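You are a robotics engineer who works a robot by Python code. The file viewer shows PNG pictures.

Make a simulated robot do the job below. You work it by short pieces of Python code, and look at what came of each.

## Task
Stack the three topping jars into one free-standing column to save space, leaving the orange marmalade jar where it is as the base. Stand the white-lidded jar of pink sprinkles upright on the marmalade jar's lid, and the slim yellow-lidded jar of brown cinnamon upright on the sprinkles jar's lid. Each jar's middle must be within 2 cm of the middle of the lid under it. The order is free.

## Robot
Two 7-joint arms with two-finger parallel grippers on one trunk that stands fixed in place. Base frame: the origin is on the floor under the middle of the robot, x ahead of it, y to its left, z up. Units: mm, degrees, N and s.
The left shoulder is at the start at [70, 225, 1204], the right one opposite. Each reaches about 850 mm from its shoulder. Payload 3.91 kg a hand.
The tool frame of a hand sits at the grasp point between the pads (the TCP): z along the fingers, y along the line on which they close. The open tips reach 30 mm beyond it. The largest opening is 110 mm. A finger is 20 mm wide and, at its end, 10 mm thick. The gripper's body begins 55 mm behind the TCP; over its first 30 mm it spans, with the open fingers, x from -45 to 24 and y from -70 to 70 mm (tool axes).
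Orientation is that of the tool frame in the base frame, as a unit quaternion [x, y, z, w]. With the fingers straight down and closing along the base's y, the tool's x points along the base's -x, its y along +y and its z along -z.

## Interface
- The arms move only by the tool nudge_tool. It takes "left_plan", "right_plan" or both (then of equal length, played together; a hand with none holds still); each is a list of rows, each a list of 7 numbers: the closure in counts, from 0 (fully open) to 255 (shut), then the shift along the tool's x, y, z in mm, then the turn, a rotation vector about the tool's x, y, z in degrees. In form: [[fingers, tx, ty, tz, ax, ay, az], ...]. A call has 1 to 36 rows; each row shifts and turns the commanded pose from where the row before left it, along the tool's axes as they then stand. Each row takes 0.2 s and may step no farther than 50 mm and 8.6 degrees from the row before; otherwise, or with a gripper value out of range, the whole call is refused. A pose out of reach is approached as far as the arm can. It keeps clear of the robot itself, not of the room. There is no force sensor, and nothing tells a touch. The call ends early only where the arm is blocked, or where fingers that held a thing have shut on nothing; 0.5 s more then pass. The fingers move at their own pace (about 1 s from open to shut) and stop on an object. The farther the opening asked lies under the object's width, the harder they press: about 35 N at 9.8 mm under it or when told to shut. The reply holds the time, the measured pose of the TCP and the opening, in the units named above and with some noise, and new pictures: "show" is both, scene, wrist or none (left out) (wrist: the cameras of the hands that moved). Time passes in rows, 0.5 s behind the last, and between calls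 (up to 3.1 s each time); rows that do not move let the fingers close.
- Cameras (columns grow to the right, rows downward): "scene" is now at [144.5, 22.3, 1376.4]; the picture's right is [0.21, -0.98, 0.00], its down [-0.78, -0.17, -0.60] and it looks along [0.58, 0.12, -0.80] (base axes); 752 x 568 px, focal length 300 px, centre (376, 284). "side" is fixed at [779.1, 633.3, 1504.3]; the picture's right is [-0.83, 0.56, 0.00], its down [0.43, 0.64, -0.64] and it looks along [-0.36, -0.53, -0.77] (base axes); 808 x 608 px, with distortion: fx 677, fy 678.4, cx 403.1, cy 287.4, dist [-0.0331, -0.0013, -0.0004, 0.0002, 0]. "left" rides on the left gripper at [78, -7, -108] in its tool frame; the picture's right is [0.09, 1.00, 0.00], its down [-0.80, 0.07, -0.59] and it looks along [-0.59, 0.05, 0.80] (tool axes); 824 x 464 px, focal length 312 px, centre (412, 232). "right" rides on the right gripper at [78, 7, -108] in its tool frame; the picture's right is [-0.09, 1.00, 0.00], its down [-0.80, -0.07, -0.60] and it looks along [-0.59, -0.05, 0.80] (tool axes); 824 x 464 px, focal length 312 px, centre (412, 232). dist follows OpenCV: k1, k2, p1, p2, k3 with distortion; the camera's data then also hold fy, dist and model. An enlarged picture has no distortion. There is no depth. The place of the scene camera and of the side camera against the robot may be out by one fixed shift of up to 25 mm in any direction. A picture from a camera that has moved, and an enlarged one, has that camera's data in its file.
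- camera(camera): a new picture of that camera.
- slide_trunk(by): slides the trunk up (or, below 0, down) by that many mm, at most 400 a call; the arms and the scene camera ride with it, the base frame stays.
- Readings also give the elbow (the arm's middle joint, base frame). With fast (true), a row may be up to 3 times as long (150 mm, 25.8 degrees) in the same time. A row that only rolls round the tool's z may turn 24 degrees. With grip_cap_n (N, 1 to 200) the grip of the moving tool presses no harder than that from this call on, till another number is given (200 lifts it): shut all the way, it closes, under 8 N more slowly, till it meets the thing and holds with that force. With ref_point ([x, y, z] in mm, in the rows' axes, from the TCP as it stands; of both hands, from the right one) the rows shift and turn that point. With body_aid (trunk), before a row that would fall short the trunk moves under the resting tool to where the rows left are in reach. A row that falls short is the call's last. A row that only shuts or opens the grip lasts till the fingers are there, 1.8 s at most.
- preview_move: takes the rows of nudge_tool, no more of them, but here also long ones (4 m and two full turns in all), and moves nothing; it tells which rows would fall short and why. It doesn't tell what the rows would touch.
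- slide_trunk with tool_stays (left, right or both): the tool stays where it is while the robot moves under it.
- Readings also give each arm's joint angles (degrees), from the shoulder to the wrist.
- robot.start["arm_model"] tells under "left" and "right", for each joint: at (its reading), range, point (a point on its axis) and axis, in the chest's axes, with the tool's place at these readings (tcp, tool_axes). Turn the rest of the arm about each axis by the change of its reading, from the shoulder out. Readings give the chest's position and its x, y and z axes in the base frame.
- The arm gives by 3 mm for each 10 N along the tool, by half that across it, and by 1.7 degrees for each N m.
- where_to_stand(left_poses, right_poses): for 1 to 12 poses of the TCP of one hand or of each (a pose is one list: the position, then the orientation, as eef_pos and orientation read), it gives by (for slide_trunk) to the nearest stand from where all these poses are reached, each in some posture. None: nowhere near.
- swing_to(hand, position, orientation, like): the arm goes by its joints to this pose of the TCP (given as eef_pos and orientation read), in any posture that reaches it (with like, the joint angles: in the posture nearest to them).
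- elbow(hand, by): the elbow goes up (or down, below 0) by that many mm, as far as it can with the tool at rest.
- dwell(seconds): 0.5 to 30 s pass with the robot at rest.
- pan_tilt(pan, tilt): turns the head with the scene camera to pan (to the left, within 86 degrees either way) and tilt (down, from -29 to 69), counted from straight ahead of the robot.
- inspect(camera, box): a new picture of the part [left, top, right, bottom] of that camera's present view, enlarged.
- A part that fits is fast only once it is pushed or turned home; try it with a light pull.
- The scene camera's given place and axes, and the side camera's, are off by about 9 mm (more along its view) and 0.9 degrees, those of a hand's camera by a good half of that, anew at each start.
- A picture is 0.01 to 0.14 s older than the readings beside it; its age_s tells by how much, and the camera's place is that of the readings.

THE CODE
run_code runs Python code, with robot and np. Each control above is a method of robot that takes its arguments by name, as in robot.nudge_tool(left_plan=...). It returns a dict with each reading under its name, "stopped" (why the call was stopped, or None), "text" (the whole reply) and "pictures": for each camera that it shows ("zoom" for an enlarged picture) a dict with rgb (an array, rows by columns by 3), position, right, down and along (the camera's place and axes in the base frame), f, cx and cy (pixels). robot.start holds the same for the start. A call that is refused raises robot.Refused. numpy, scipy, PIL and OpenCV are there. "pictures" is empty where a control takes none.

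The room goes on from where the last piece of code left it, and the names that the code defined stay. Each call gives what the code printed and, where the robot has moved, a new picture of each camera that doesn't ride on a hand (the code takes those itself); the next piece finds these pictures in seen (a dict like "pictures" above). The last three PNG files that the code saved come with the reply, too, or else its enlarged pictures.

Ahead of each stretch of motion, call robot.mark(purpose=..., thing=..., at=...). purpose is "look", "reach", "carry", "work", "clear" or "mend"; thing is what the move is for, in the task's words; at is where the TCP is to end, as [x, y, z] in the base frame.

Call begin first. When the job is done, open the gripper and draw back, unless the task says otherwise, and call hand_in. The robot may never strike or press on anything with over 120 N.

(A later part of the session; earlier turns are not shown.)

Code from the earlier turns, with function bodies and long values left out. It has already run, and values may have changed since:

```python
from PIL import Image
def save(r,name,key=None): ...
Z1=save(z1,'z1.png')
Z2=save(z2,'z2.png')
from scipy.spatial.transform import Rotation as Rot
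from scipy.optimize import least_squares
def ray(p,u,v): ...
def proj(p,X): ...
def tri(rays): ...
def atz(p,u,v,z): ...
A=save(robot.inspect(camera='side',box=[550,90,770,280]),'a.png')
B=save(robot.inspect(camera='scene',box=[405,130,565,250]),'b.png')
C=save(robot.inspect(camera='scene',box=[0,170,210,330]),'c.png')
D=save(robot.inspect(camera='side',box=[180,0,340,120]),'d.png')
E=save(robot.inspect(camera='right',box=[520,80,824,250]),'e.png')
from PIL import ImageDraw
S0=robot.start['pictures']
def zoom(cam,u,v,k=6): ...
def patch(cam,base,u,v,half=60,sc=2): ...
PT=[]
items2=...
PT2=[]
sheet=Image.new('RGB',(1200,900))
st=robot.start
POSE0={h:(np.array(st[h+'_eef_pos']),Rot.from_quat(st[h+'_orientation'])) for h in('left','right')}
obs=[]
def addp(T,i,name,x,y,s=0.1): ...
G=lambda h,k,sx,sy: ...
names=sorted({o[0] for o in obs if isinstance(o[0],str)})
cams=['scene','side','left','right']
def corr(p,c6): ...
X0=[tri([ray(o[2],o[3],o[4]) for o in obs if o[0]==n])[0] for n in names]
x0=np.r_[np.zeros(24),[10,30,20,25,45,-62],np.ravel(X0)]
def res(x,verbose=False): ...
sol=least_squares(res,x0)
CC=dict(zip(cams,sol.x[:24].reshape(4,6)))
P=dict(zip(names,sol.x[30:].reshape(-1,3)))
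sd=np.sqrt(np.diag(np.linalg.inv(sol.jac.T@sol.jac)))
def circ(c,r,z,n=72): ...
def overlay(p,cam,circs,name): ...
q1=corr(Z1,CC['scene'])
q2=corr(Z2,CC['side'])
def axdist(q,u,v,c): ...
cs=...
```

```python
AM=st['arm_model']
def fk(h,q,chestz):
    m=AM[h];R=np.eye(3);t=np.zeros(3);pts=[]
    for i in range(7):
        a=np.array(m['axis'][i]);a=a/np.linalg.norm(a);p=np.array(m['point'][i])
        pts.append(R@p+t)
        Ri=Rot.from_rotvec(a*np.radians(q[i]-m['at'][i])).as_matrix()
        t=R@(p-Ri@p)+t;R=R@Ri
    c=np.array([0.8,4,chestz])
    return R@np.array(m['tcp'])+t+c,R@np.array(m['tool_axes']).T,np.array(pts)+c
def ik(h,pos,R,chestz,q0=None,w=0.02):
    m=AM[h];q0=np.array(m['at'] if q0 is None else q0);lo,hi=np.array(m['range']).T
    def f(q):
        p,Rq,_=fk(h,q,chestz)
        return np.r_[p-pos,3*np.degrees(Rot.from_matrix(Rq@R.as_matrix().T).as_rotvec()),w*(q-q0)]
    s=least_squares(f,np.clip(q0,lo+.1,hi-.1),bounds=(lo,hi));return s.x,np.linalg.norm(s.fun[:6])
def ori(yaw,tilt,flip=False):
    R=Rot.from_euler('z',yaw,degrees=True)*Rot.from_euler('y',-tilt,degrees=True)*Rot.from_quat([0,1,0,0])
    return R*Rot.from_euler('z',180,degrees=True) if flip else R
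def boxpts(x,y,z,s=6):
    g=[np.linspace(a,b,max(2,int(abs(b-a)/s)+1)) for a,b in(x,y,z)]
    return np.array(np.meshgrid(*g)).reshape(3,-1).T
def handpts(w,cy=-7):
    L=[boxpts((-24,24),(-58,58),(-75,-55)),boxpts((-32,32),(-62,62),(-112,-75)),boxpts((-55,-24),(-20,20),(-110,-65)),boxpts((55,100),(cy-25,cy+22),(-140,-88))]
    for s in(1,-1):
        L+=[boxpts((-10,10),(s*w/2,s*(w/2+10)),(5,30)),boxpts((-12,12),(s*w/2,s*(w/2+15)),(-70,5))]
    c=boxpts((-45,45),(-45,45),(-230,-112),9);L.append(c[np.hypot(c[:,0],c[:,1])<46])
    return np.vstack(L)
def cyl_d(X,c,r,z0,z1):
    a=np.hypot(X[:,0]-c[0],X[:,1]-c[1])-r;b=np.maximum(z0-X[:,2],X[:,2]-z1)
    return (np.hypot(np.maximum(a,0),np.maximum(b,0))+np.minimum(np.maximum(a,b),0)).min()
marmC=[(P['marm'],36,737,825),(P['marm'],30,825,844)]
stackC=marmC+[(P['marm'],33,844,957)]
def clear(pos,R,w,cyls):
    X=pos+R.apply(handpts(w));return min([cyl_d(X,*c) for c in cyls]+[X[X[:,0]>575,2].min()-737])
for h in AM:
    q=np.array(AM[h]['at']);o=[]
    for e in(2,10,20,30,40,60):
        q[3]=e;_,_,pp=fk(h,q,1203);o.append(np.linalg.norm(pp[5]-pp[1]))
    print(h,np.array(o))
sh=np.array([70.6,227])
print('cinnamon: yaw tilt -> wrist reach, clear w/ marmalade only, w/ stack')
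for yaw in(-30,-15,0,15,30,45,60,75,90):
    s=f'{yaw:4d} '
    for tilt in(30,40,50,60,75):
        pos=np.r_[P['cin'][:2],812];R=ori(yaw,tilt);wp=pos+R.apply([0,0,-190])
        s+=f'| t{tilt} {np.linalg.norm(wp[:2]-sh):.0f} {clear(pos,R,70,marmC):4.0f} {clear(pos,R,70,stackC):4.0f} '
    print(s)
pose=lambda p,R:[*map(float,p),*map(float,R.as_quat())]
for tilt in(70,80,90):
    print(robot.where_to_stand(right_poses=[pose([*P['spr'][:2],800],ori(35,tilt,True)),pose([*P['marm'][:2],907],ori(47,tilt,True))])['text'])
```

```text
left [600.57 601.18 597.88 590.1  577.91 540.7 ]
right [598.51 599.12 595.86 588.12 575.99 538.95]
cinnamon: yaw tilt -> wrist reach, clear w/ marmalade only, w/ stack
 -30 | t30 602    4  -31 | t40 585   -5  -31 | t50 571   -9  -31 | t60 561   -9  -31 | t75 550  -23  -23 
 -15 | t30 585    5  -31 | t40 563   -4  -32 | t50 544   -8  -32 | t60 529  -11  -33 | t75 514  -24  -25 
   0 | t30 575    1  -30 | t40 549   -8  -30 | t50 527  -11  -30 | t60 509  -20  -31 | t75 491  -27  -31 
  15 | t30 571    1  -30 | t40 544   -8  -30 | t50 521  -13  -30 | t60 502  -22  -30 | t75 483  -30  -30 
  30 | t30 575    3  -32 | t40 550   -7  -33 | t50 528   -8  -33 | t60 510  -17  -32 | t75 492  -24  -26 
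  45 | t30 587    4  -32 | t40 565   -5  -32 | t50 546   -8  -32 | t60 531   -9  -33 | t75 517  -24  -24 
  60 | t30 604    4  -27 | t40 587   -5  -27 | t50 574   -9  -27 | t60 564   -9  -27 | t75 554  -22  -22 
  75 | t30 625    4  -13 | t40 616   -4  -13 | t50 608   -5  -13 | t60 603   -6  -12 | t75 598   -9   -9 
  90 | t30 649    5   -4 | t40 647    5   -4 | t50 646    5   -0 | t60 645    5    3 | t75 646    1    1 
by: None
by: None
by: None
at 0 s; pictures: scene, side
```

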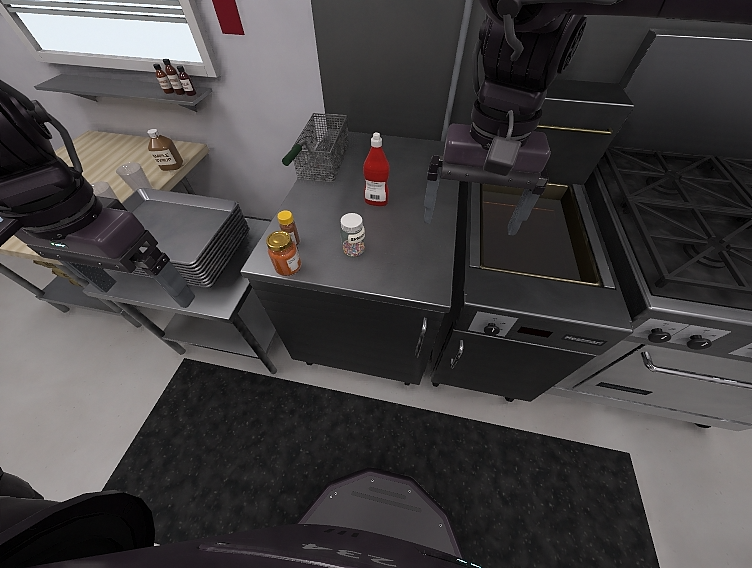

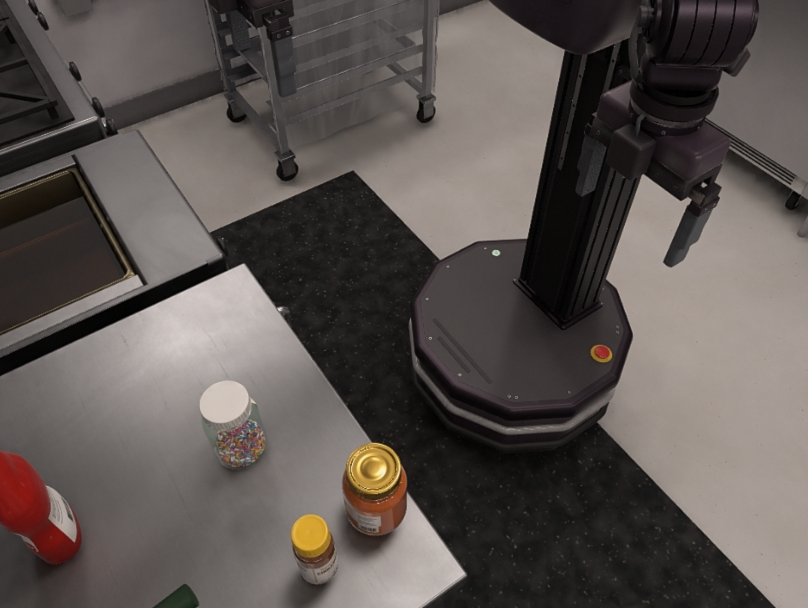

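```python
cin=P['cin'][:2].copy();spr=P['spr'][:2].copy();marm=P['marm'][:2].copy()
def tcp_for(c,z,R,tz): return np.r_[c,z]-R.apply([0,0,tz])
pairC=[(spr,33,737,825),(spr,28,825,849),(spr,22,849,954)]
for yaw in(5,15,25):
  for tilt in(26,30,35):
    R=ori(yaw,tilt)
    print('cin',yaw,tilt,[(z,tz,round(clear(tcp_for(cin,z,R,tz),R,72,marmC)),round(np.linalg.norm((tcp_for(cin,z,R,tz)+R.apply([0,0,-190]))[:2]-sh))) for z,tz in[(808,18),(812,18),(832,20)]])
for tilt in(55,60,65,70):
    R=ori(0,tilt)
    out=[]
    for z,tz in[(795,10),(800,10),(800,14),(805,14)]:
        X=tcp_for(spr,z,R,tz)+R.apply(handpts(110))
        out.append((z,tz,round(min(cyl_d(X,*c) for c in pairC)),round(X[:,2].min()-737)))
    print('spr',tilt,out)
for cz in(1140,1100,1050,1000):
    q=None;print(cz)
    for n,c,z,R,tz in[('cin',cin,810,ori(15,30),18),('onspr',spr,922,ori(0,30),18),('spr',spr,800,ori(0,62),12),('up',spr,925,ori(0,62),12),('marm',marm,907,ori(0,62),12)]:
        q,e=ik('left',tcp_for(c,z,R,tz),R,cz,q);print('  ',n,q.round(0),round(e,1),fk('left',q,cz)[2][3].round(0))
print(robot.where_to_stand(left_poses=[pose(tcp_for(c,z,R,tz),R) for n,c,z,R,tz in[('cin',cin,810,ori(15,30),18),('onspr',spr,922,ori(0,30),18),('spr',spr,800,ori(0,62),12),('marm',marm,907,ori(0,62),12)]])['text'])
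save(robot.inspect(camera='side',box=[250,495,385,597]),'a.png');
```

```text
cin 5 26 [(808, 18, 20, 577), (812, 18, 24, 577), (832, 20, 42, 576)]
cin 5 30 [(808, 18, 14, 564), (812, 18, 17, 564), (832, 20, 37, 563)]
cin 5 35 [(808, 18, 7, 549), (812, 18, 10, 549), (832, 20, 28, 548)]
cin 15 26 [(808, 18, 20, 575), (812, 18, 23, 575), (832, 20, 44, 574)]
cin 15 30 [(808, 18, 13, 562), (812, 18, 17, 562), (832, 20, 36, 561)]
cin 15 35 [(808, 18, 6, 547), (812, 18, 9, 547), (832, 20, 28, 546)]
cin 25 26 [(808, 18, 21, 577), (812, 18, 24, 577), (832, 20, 40, 576)]
cin 25 30 [(808, 18, 14, 564), (812, 18, 18, 564), (832, 20, 37, 563)]
cin 25 35 [(808, 18, 8, 549), (812, 18, 10, 549), (832, 20, 29, 548)]
spr 55 [(795, 10, 8, 32), (800, 10, 8, 37), (800, 14, 11, 40), (805, 14, 11, 45)]
spr 60 [(795, 10, 15, 20), (800, 10, 15, 25), (800, 14, 19, 27), (805, 14, 19, 32)]
spr 65 [(795, 10, 21, 9), (800, 10, 21, 14), (800, 14, 22, 15), (805, 14, 22, 20)]
spr 70 [(795, 10, 22, -2), (800, 10, 22, 3), (800, 14, 22, 4), (805, 14, 22, 9)]
1140
   cin [ 63.  40. -52.  52. -58. -34.  93.] 0.0 [ 291.  407. 1043.]
   onspr [ 75.  26. -52.  58. -77. -39. 103.] 0.0 [ 340.  346. 1080.]
   spr [ 57.  42. -81.  79.  -1. -37.  84.] 0.0 [ 271.  412. 1013.]
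   up [ 64.  47. -70.  91. -23. -44.  92.] 0.0 [ 270.  434. 1050.]
   marm [ 57.  79. -73. 107. -13. -27.  93.] 0.0 [ 136.  519. 1105.]
1100
   cin [ 67.  41. -51.  54. -64. -36.  96.] 0.0 [ 294.  411. 1018.]
   onspr [ 80.  25. -52.  56. -82. -39. 106.] 0.0 [ 346.  341. 1063.]
   spr [ 61.  44. -81.  84.  -7. -40.  88.] 0.0 [271. 423. 992.]
   up [ 69.  47. -69.  92. -31. -44.  98.] 0.0 [ 275.  436. 1029.]
   marm [ 62.  81. -72. 109. -21. -27.  97.] 0.0 [ 131.  521. 1076.]
1050
   cin [ 72.  41. -51.  54. -71. -36.  99.] 0.0 [301. 411. 991.]
   onspr [ 91.  26. -63.  54. -84. -29. 111.] 0.0 [ 349.  340. 1063.]
   spr [ 72.  47. -87.  89. -16. -41.  99.] 0.0 [279. 433. 984.]
   up [ 82.  48. -77.  93. -41. -41. 109.] 0.0 [ 284.  437. 1025.]
   marm [ 78.  82. -79. 111. -30. -26. 103.] 0.0 [ 130.  522. 1041.]
1000
   cin [ 79.  40. -52.  52. -77. -36. 102.] 0.0 [308. 408. 967.]
   onspr [103.  24. -77.  50. -84. -16. 114.] 0.0 [ 345.  332. 1066.]
   spr [ 85.  48. -95.  92. -25. -39. 110.] 0.0 [285. 437. 979.]
   up [ 96.  47. -86.  92. -48. -36. 119.] 0.0 [ 288.  434. 1024.]
   marm [ 94.  82. -86. 111. -40. -23. 108.] 0.0 [ 134.  521. 1006.]
by: -100.0
a.png (609, 808, 3) {'position': array([ 779.1,  633.3, 1504.3]), 'right': array([-0.83,  0.56,  0.  ]), 'down': array([ 0.43,  0.64, -0.64]), 'along': array([-0.36, -0.53, -0.77]), 'f': 3963.4, 'cx': 909.5, 'cy': -1217.0, 'age_s': 0.065}
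at 0 s; pictures: scene, side, a.png
```

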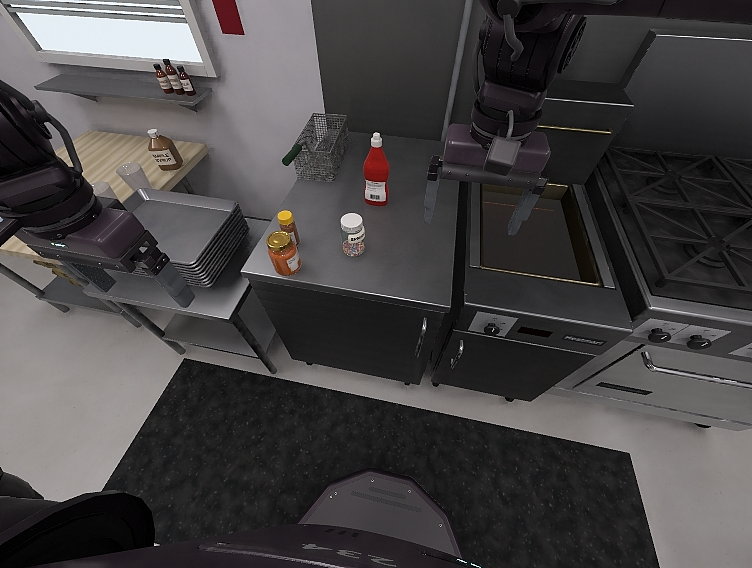

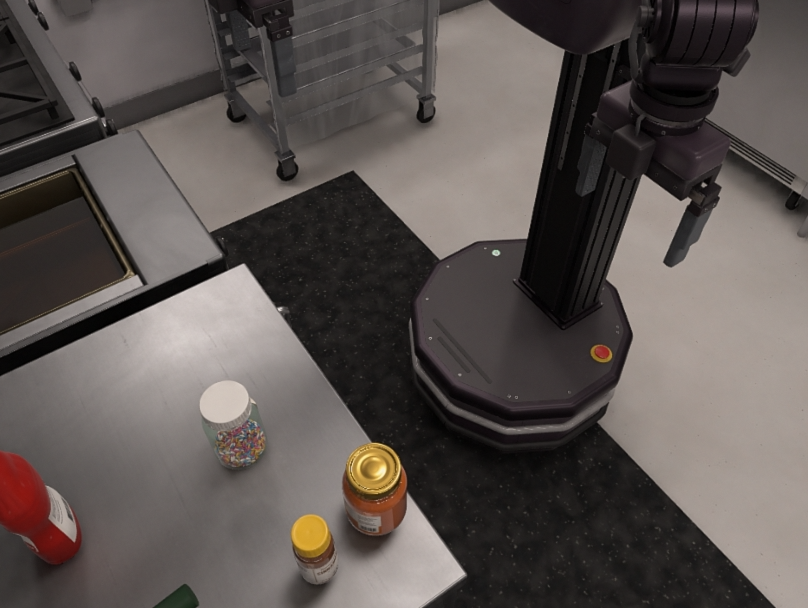

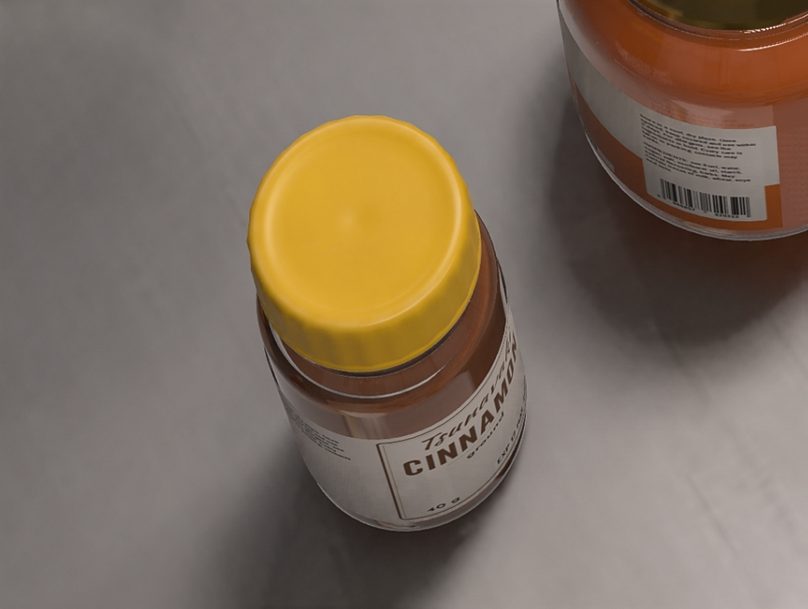

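```python
from scipy.spatial.transform import Slerp
from scipy.ndimage import gaussian_filter1d
last=dict(st)
def cur(): return np.array(last['left_eef_pos'],float),Rot.from_quat(last['left_orientation'])
def cnt(w): return float(np.clip(255*(1-w/110),0,255))
def path(wps,n,blend=12,start=None,prof='mj'):
    """wps: list of (pos,R); rounded polyline, smooth timing -> n poses"""
    W=[start or cur()]+[(np.array(p,float),R) for p,R in wps]
    ps=np.array([w[0] for w in W]);Rs=Rot.concatenate([w[1] for w in W])
    seg=[max(1e-3,np.hypot(np.linalg.norm(ps[i+1]-ps[i]),3*np.degrees((Rs[i].inv()*Rs[i+1]).magnitude()))) for i in range(len(W)-1)]
    s=np.r_[0,np.cumsum(seg)];N=2000;ss=np.linspace(0,s[-1],N)
    rv=(Rs[0].inv()*Rs).as_rotvec()
    Y=np.array([np.interp(ss,s,c) for c in np.c_[ps,rv].T]).T
    if len(W)>2:
        Yp=np.vstack([2*Y[0]-Y[:0:-1],Y,2*Y[-1]-Y[-2::-1]])
        Y=gaussian_filter1d(Yp,blend/(ss[1]),axis=0)[N-1:2*N-1]
    t=np.arange(0,n+1)/n
    u=(10*t**3-15*t**4+6*t**5) if prof=='mj' else (1-np.cos(np.pi*t))/2
    Z=np.array([np.interp(u*s[-1],ss,c) for c in Y.T]).T
    return [(z[:3],Rs[0]*Rot.from_rotvec(z[3:])) for z in Z]
def rows(poses,g):
    n=len(poses)-1;g=np.broadcast_to(g,(n,));out=[]
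    for i in range(n):
        (p0,R0),(p1,R1)=poses[i],poses[i+1]
        out.append([int(round(g[i])),*map(float,R0.inv().apply(p1-p0)),*map(float,np.degrees((R0.inv()*R1).as_rotvec()))])
    return out
def go(rw,**k):
    global last
    r=robot.nudge_tool(left_plan=rw,**k);last={**last,**r}
    print(r['stopped'],r['time'],r['left_eef_pos'],r['left_orientation'],r['left_gripper_width'],r.get('left_joint angles'),r.get('chest position'));return r
Rc=ori(10,30);gc=tcp_for(cin+[0,-0.5],810,Rc,17);pre=gc+[-25,-4,70]
robot.mark(purpose='reach',thing='cinnamon jar',at=[float(v) for v in gc])
r=robot.slide_trunk(by=-100);last={**last,**r};print(r['text'])
ps=path([(pre+[-60,-6,45],Rc),(pre,Rc)],15,blend=20,prof='cos')
rw=rows(ps,np.linspace(0,cnt(78),15))
print(min(clear(p,R,110,marmC+[(cin,22,737,841)]) for p,R in ps),np.abs(np.array(rw)).max(0))
pv=robot.preview_move(left_plan=rw);print(pv['text'])
```

```text
time: 1.8
left_eef_pos: [316.0, 374.7, 970.1]
left_orientation: [0.0, 1.0, -0.001, 0.0]
left_gripper_width: 109.9
left_joint angles: [16.8, 119.2, -2.9, 130.9, -82.1, 31.0, 128.0]
left_elbow: [46.7, 485.8, 1250.6]
right_eef_pos: [508.6, -37.8, 999.8]
right_orientation: [0.0, 1.0, 0.0, 0.001]
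right_gripper_width: 109.8
right_joint angles: [124.1, 11.3, -110.1, 80.7, -83.7, 34.9, 155.3]
right_elbow: [317.3, -265.5, 1264.6]
trunk travel left (down, up): [-599.0, 341.0]
chest position: [0.9, 0.8, 1103.6]
chest axes: [[1.0, 0.0, 0.0002], [0.0, 1.0, -0.0014], [-0.0002, 0.0014, 1.0]]
head pan, tilt: [12.0, 53.3]
Traceback (most recent call last):
  File "code10", line 37, in <module>
    print(min(clear(p,R,110,marmC+[(cin,22,737,841)]) for p,R in ps),np.abs(np.array(rw)).max(0))
          ~~~^^^^^^^^^^^^^^^^^^^^^^^^^^^^^^^^^^^^^^^^^^^^^^^^^^^^^^^
  File "code10", line 37, in <genexpr>
    print(min(clear(p,R,110,marmC+[(cin,22,737,841)]) for p,R in ps),np.abs(np.array(rw)).max(0))
              ~~~~~^^^^^^^^^^^^^^^^^^^^^^^^^^^^^^^^^^
  File "code8", line 36, in clear
    X=pos+R.apply(handpts(w));return min([cyl_d(X,*c) for c in cyls]+[X[X[:,0]>575,2].min()-737])
                                                                      ~~~~~~~~~~~~~~~~~~~^^
ValueError: zero-size array to reduction operation minimum which has no identity
at 2 s; pictures: scene, side
```

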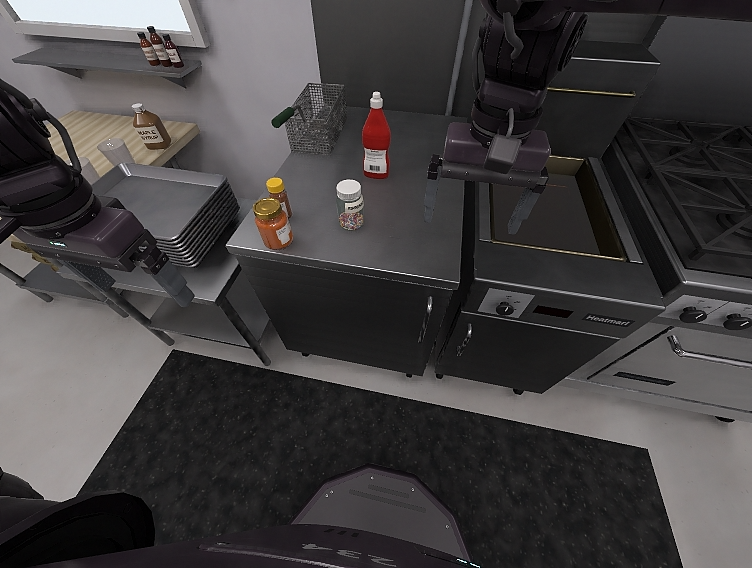

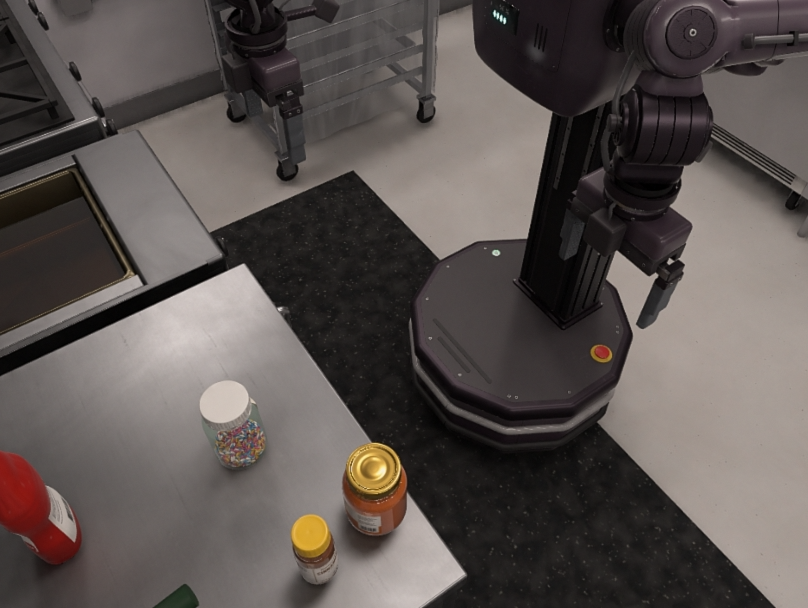

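```python
def clear(pos,R,w,cyls):
    X=pos+R.apply(handpts(w));return min([cyl_d(X,*c) for c in cyls]+[X[:,2].min()-737])
cl=min(clear(p,R,110,marmC+[(cin,22,737,841)]) for p,R in ps)
print(cl,np.abs(np.array(rw)).max(0),gc,pre)
ps2=path([(gc,Rc)],7,start=(pre,Rc))
pv=robot.preview_move(left_plan=rw+rows(ps2,cnt(78)));print({k:v for k,v in pv.items() if k!='pictures'})
```

```text
45.32573717632214 [74.   36.81  4.29 24.01  0.35  3.86  1.26] [707.53 390.93 824.72] [682.53 386.93 894.72]
{'stopped': None, 'text': 'left hand would fall short: row 21 (row 21: joint 1, 2 at its end (1 is at the shoulder); short by 11.0 mm and 0.0 degrees; another posture of the arm reaches the last pose; with body_aid the robot looks for a place from which the rows are in reach)', 'left hand would fall short': 'row 21 (row 21: joint 1, 2 at its end (1 is at the shoulder); short by 11.0 mm and 0.0 degrees; another posture of the arm reaches the last pose; with body_aid the robot looks for a place from which the rows are in reach)'}
at 2 s; pictures: scene, side
```

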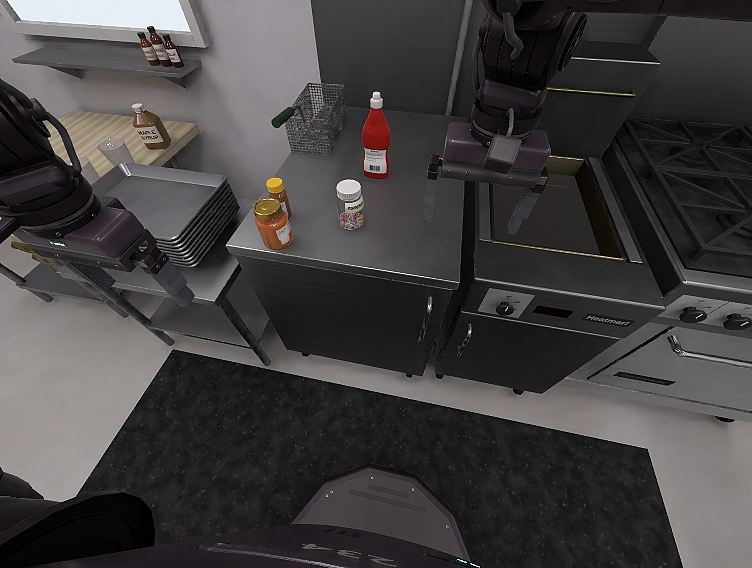

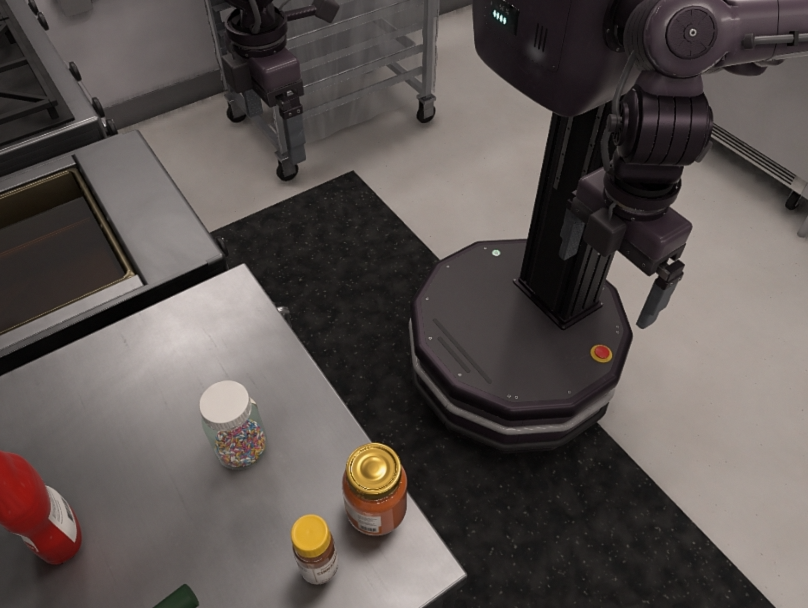

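```python
qs=corr(S0['scene'],CC['scene']);qd=corr(S0['side'],CC['side']);qr=corr(S0['right'],CC['right'])
print('handle',tri([ray(qs,286,162),ray(qd,190,596),ray(qr,752,322)]))
print('ketchup base',atz(qs,376,199,737),atz(qd,55,538,737))
q0=np.array(last['left_joint angles'])
print(fk('left',q0,1103.6)[0],last['left_eef_pos'])
pre=np.array([668,384,925.])
for like in([67,41,-51,54,-64,-36,96],[55,40,-30,70,-70,-60,96],[75,50,-65,70,-65,-30,100],[85,55,-80,70,-65,-15,100]):
    q1,e=ik('left',pre,Rc,1103.6,like);print(q1.round(0),round(e,2))
    T=[fk('left',q0+(q1-q0)*t,1103.6) for t in np.linspace(0,1,11)]
    print(np.array([np.r_[p,np.degrees(np.arccos(-R[2,2])),clear(p,Rot.from_matrix(R),110,marmC+[(cin,22,737,841),(spr,33,737,850)]),pp[3]] for p,R,pp in T]).round(0))
```

```text
handle (array([832.13, 415.3 , 923.68]), [np.float64(0.4223796438908777), np.float64(0.6847423247739162), np.float64(0.6319249308902353)])
ketchup base [967.29 196.49 737.  ] [956.31 193.08 737.  ]
[316.56 376.3  970.91] [316.0, 374.7, 970.1]
[ 72.  47. -47.  67. -82. -34. 105.] 0.0
[[ 317.  376.  971.    0.  204.   48.  489. 1249.]
 [ 358.  396.  975.    9.  203.   47.  506. 1213.]
 [ 396.  416.  975.   16.  199.   54.  518. 1177.]
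 [ 432.  434.  970.   22.  176.   68.  525. 1143.]
 [ 467.  448.  962.   26.  145.   89.  527. 1112.]
 [ 502.  454.  950.   28.  115.  115.  524. 1085.]
 [ 537.  453.  938.   30.   87.  145.  516. 1064.]
 [ 572.  444.  927.   30.   64.  179.  503. 1050.]
 [ 606.  428.  920.   30.   54.  213.  485. 1043.]
 [ 638.  408.  919.   30.   49.  247.  463. 1044.]
 [ 668.  384.  925.   30.   65.  280.  437. 1051.]]
[ 69.  45. -40.  66. -84. -39. 103.] 0.02
[[ 317.  376.  971.    0.  204.   48.  489. 1249.]
 [ 360.  396.  976.    9.  205.   48.  507. 1213.]
 [ 399.  417.  978.   16.  203.   56.  519. 1176.]
 [ 436.  436.  976.   22.  175.   70.  526. 1141.]
 [ 471.  451.  968.   27.  146.   91.  527. 1109.]
 [ 506.  459.  958.   29.  120.  117.  523. 1081.]
 [ 541.  459.  946.   31.   92.  148.  514. 1059.]
 [ 575.  450.  934.   31.   70.  181.  500. 1043.]
 [ 608.  434.  926.   31.   59.  216.  481. 1035.]
 [ 640.  411.  922.   30.   52.  250.  458. 1033.]
 [ 668.  384.  925.   30.   65.  283.  430. 1039.]]
[ 80.  50. -61.  69. -78. -26. 109.] 0.0
[[ 317.  376.  971.    0.  204.   48.  489. 1249.]
 [ 354.  395.  972.    8.  199.   45.  506. 1214.]
 [ 389.  414.  968.   15.  191.   51.  518. 1179.]
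 [ 424.  430.  960.   20.  177.   64.  525. 1145.]
 [ 458.  440.  949.   24.  142.   84.  527. 1116.]
 [ 493.  443.  935.   27.  109.  111.  525. 1091.]
 [ 530.  440.  923.   28.   78.  141.  518. 1073.]
 [ 566.  430.  913.   28.   53.  175.  506. 1062.]
 [ 601.  416.  909.   28.   44.  210.  490. 1059.]
 [ 636.  400.  912.   29.   44.  244.  470. 1064.]
 [ 668.  384.  925.   30.   65.  275.  446. 1077.]]
[ 89.  52. -78.  71. -73. -18. 114.] 0.0
[[ 317.  376.  971.    0.  204.   48.  489. 1249.]
 [ 350.  394.  968.    8.  195.   43.  506. 1214.]
 [ 383.  411.  961.   15.  182.   48.  518. 1179.]
 [ 416.  423.  950.   20.  166.   61.  525. 1146.]
 [ 451.  429.  935.   24.  141.   81.  527. 1117.]
 [ 487.  429.  920.   26.  104.  108.  525. 1095.]
 [ 523.  422.  907.   27.   69.  140.  519. 1080.]
 [ 561.  412.  898.   27.   45.  174.  508. 1073.]
 [ 597.  401.  897.   27.   34.  209.  493. 1075.]
 [ 633.  390.  905.   27.   39.  242.  474. 1086.]
 [ 668.  384.  925.   30.   65.  271.  452. 1105.]]
at 2 s; pictures: none, as the robot has not moved
```

```python
robot.mark(purpose='reach',thing='cinnamon jar',at=[float(v) for v in gc])
r=robot.swing_to(hand='left',position=[float(v) for v in pre],orientation=[float(v) for v in Rc.as_quat()],like=[80,50,-61,69,-78,-26,109]);last={**last,**r};print(r['text'])
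L1=robot.camera(camera='left')['pictures']['left']
cs=[(marm,29.5,843),(marm,29.5,829),(marm,34,739),(spr,28,848),(spr,28,831),(spr,30,739),(cin,19.5,839.5),(cin,19.5,823),(cin,21,739)]
overlay(L1,'left',cs,'l1.png')
L1z=robot.inspect(camera='left',box=[250,0,600,200])['pictures']['zoom'];overlay(L1z,'left',cs,'l1z.png')
ps=path([(gc+[-10,-1.8,30],Rc),(gc,Rc)],9)
print(robot.preview_move(left_plan=rows(ps,cnt(78)))['text'])
```

```text
time: 5.3
left_eef_pos: [668.1, 384.5, 924.8]
left_orientation: [-0.084, 0.962, 0.022, 0.259]
left_gripper_width: 109.9
left_joint angles: [78.4, 50.0, -58.9, 69.0, -78.7, -27.4, 108.5]
left_elbow: [272.6, 444.6, 1073.4]
right_eef_pos: [509.3, -38.1, 997.3]
right_orientation: [0.0, 1.0, 0.0, 0.0]
right_gripper_width: 109.8
right_joint angles: [124.1, 11.5, -110.0, 81.0, -83.6, 34.7, 155.6]
right_elbow: [321.1, -267.1, 1266.5]
trunk travel left (down, up): [-599.0, 341.0]
chest position: [2.9, 1.5, 1103.9]
chest axes: [[1.0, 0.0, -0.0016], [0.0, 1.0, -0.0014], [0.0016, 0.0014, 1.0]]
head pan, tilt: [12.0, 53.3]
every row is in reach
at 5 s; pictures: scene, side, l1.png, l1z.png
```

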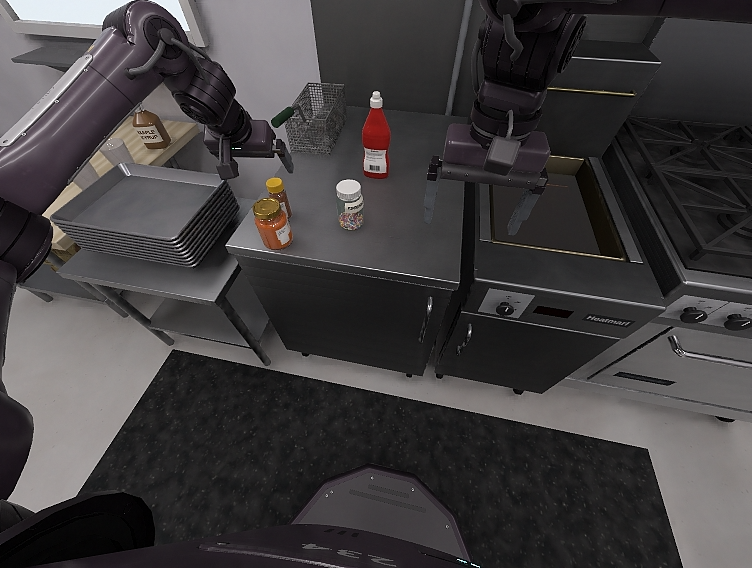

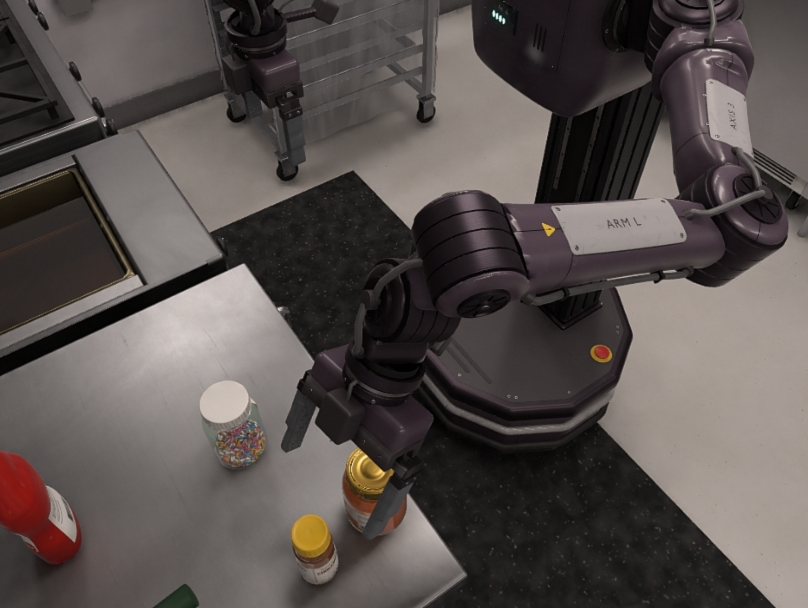

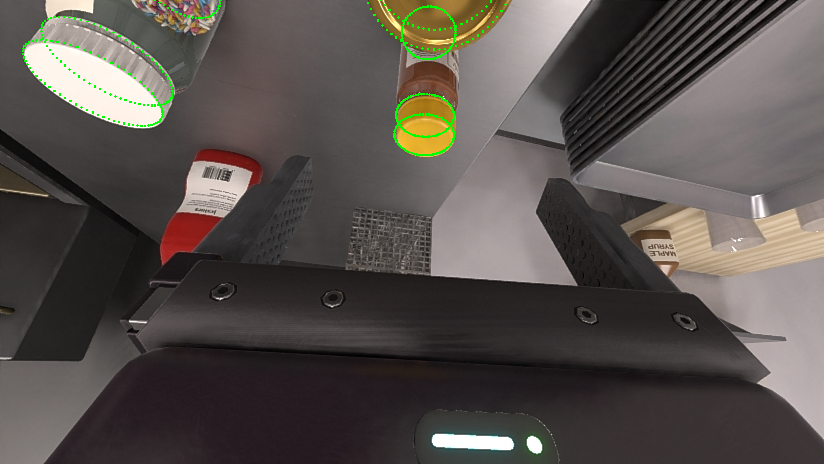

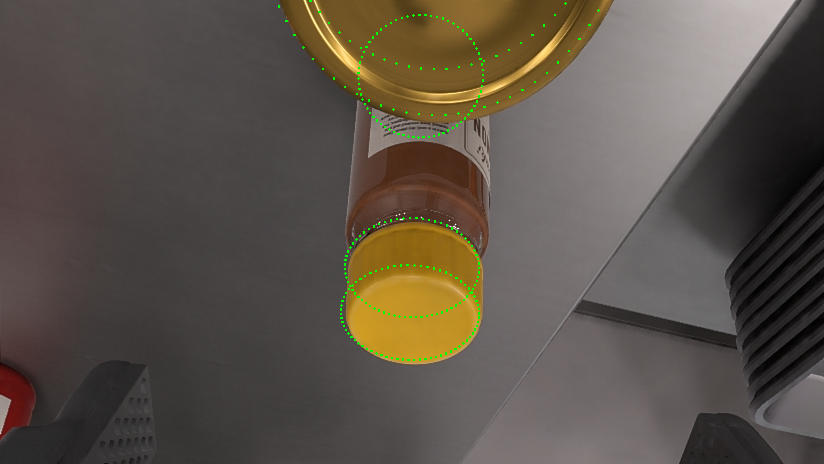

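```python
cin=np.array([716.3,393.4]);gc=tcp_for(cin,810,Rc,17)
robot.mark(purpose='reach',thing='cinnamon jar',at=[float(v) for v in gc])
ps=path([(gc+[-10,-1.8,30],Rc),(gc,Rc)],9)
g=np.r_[np.linspace(20,cnt(70),5),[cnt(70)]*3,cnt(62)]
print(min(clear(p,R,70,marmC) for p,R in ps))
r=go(rows(ps,g)+[[255,0,0,0,0,0,0]],grip_cap_n=20,show='wrist')
overlay(r['pictures']['left'],'left',cs,'l2.png')
save(robot.inspect(camera='side',box=[220,430,450,604]),'a.png');
```

```text
14.10353386025448
None 9.0 [707.7, 391.9, 824.8] [-0.085, 0.963, 0.021, 0.257] 42.2 [71.5, 43.1, -62.5, 54.1, -62.2, -25.8, 96.0] [3.1, 1.5, 1103.9]
a.png (609, 808, 3) {'position': array([ 779.1,  633.3, 1504.3]), 'right': array([-0.83,  0.56,  0.  ]), 'down': array([ 0.43,  0.64, -0.64]), 'along': array([-0.36, -0.53, -0.77]), 'f': 2333.6, 'cx': 641.5, 'cy': -491.6, 'age_s': 0.106}
at 9 s; pictures: scene, side, l2.png, a.png
```

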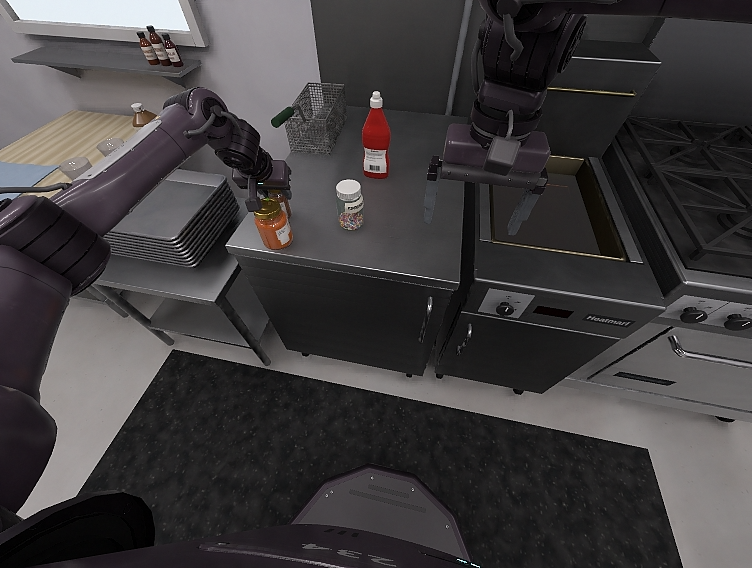

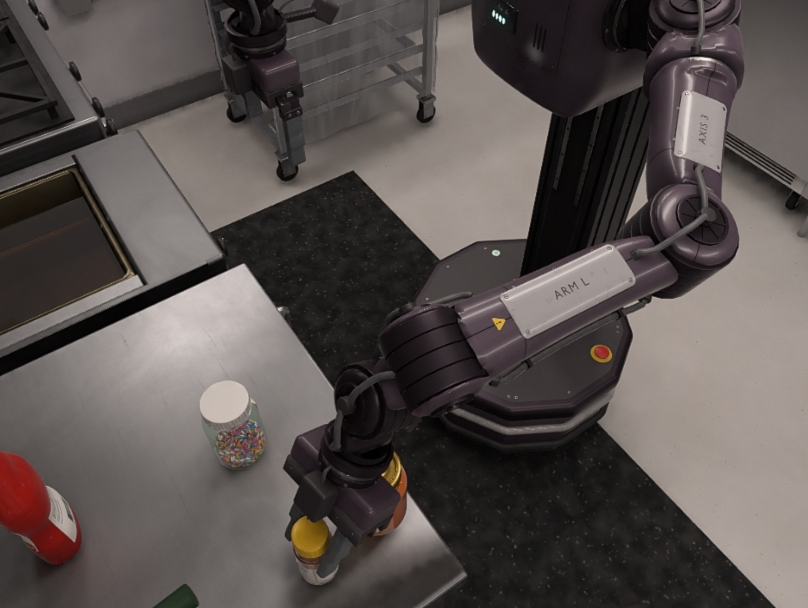

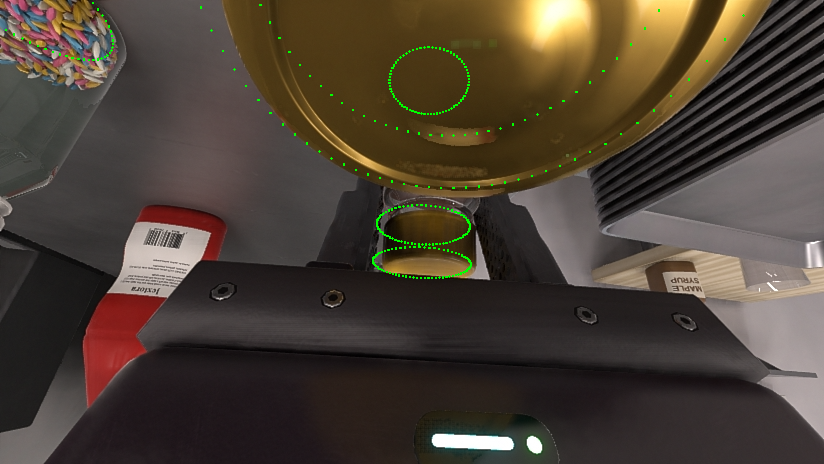

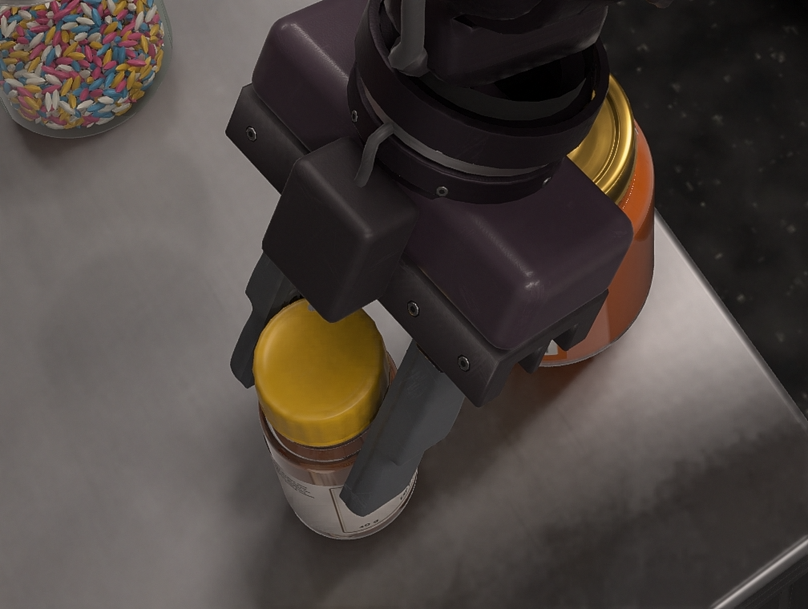

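```python
pg,Rg=cur();ZT=737.5
bt=Rg.inv().apply(np.r_[cin,ZT]-pg);ax=Rg.inv().apply([0,0,1])
R2=Rot.from_euler('z',-10,degrees=True)*Rg
ZS=850.0
tgt=np.r_[spr,ZS]-R2.apply(bt)
wps=[(pg+[0,0,70],Rg),(np.r_[pg[0]+2,pg[1]-45,tgt[2]+32],Rg),(tgt+[0,12,32],R2),(tgt+[0,0,10],R2)]
ps=path(wps,17,blend=18,prof='cos')
jar=np.vstack([circ(cin,22,z,24) for z in(ZT,760,790)]);jt=Rg.inv().apply(jar-pg)
obst=marmC+[(spr,33,737,830),(spr,28,830,850)]
print([round(min(cyl_d(p+R.apply(jt),*c) for c in obst)) for p,R in ps],min(clear(p,R,44,obst) for p,R in ps))
rw=rows(ps,255);pv=robot.preview_move(left_plan=rw);print(pv['text'],tgt)
if pv['text'].startswith('every row'):
    robot.mark(purpose='carry',thing='cinnamon jar',at=[float(v) for v in tgt])
    r=go(rw,show='none')
    p,R=cur();b=p+R.apply(bt);print(b,R.apply(ax))
    cs2=[(spr,28,849),(spr,28,832),(b,21,b[2]+1),(b,19.5,b[2]+102)]
    L3=robot.inspect(camera='left',box=[200,0,660,260])['pictures']['zoom'];overlay(L3,'left',cs2,'l3.png')
    S3=robot.inspect(camera='scene',box=[270,125,420,238])['pictures']['zoom'];overlay(S3,'scene',cs2,'s3.png')
    D3=robot.inspect(camera='side',box=[100,290,350,478])['pictures']['zoom'];overlay(D3,'side',cs2,'d3.png')
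```

```text
[36, 36, 36, 36, 36, 35, 34, 39, 48, 60, 58, 39, 32, 30, 25, 17, 12, 10] 14.500378198641295
every row is in reach [714.87 210.54 937.3 ]
stopped in row 8 (left hand): the held thing left the tool; the commanded pose is now the measured one 11.6 [709.3, 358.5, 946.5] [-0.084, 0.963, 0.024, 0.254] 17.4 [84.9, 39.5, -61.2, 54.0, -78.6, -28.8, 104.2] [3.1, 1.3, 1104.1]
[717.35 360.5  859.16] [ 0.01 -0.01  1.  ]
at 12 s; pictures: scene, side, l3.png, s3.png, d3.png
```

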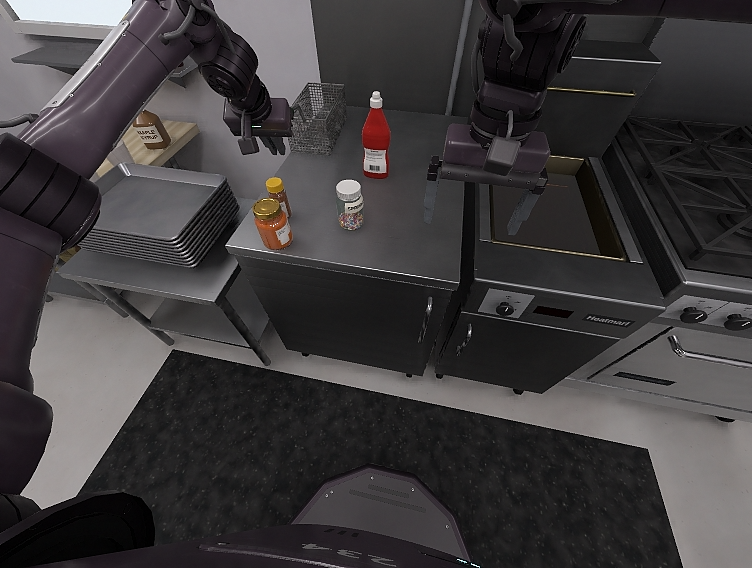

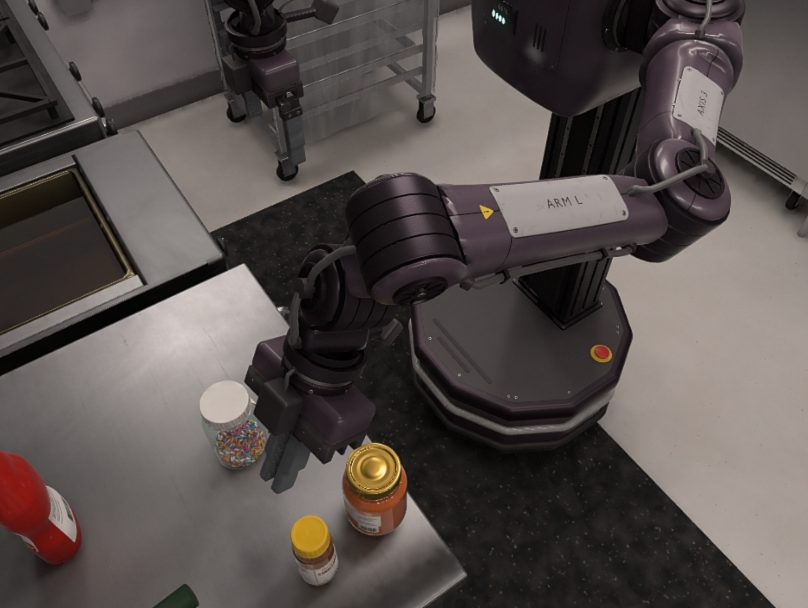

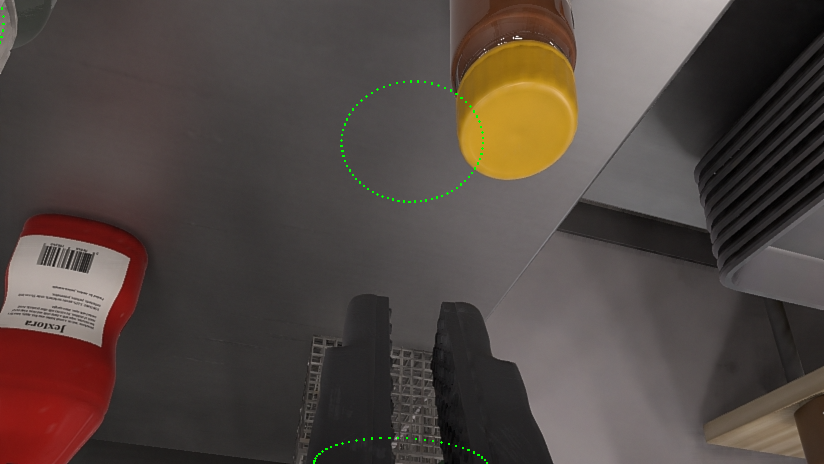

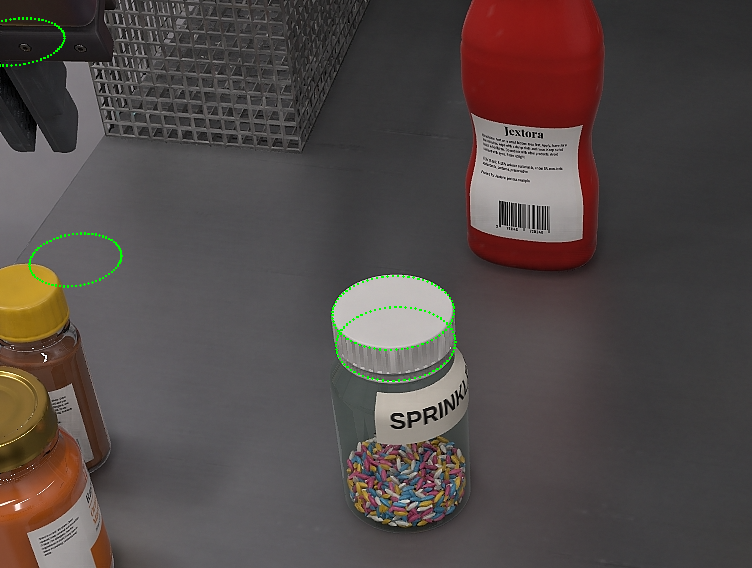

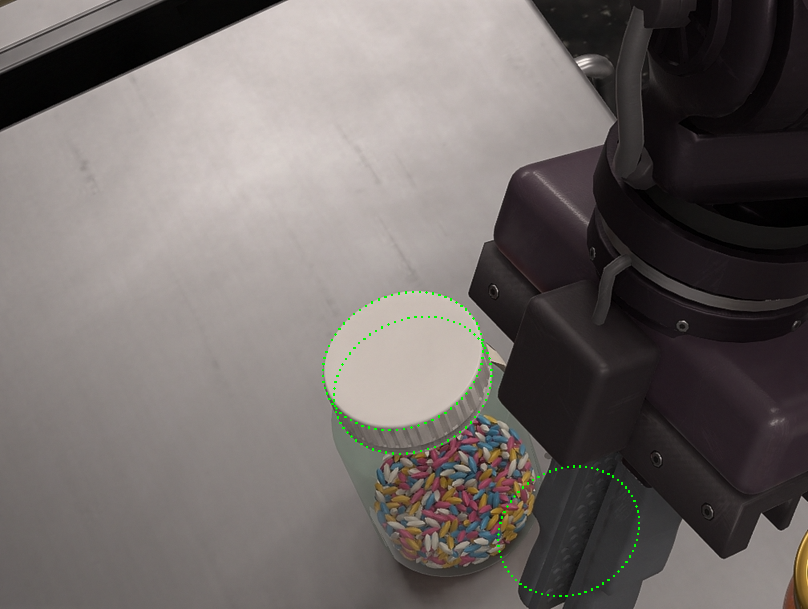

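```python
rr=robot.inspect(camera='side',box=[250,495,385,597]);print(rr['text']);print(r['text'])
a=rr['pictures']['zoom']
cs3=[(cin,19.5,839.5),(cin,22,810),(cin,22,795),(cin,22,780),(cin,21,739)]
overlay(a,'side',cs3,'a.png')
b_=robot.inspect(camera='scene',box=[235,165,335,240])['pictures']['zoom'];overlay(b_,'scene',cs3,'b.png')
e_=robot.camera(camera='right')['pictures']['right'];u,v=proj(corr(e_,CC['right']),np.r_[cin,800])[0];print(u,v)
e_=zoom('right',u,v,6);overlay(e_,'right',cs3,'e.png')
```

```text
5.85 times; it has an f, cx and cy of its own
time: 11.6
left_eef_pos: [709.3, 358.5, 946.5]
left_orientation: [-0.084, 0.963, 0.024, 0.254]
left_gripper_width: 17.4
left_joint angles: [84.9, 39.5, -61.2, 54.0, -78.6, -28.8, 104.2]
left_elbow: [311.5, 403.6, 1090.0]
right_eef_pos: [509.3, -38.2, 997.2]
right_orientation: [0.0, 1.0, 0.0, 0.0]
right_gripper_width: 109.8
right_joint angles: [124.1, 11.5, -109.9, 81.1, -83.6, 34.7, 155.7]
right_elbow: [321.1, -267.1, 1266.5]
left joints allow a turn about the tool's z of: [310.0, -270.0]
trunk travel left (down, up): [-599.0, 341.0]
chest position: [3.1, 1.3, 1104.1]
chest axes: [[1.0, 0.0, -0.0018], [0.0, 1.0, -0.0012], [0.0018, 0.0012, 1.0]]
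head pan, tilt: [12.0, 53.3]
stopped in row 8 (left hand): the held thing left the tool; the commanded pose is now the measured one
769.5394367606084 249.4437073003024
at 12 s; pictures: a.png, b.png, e.png
```

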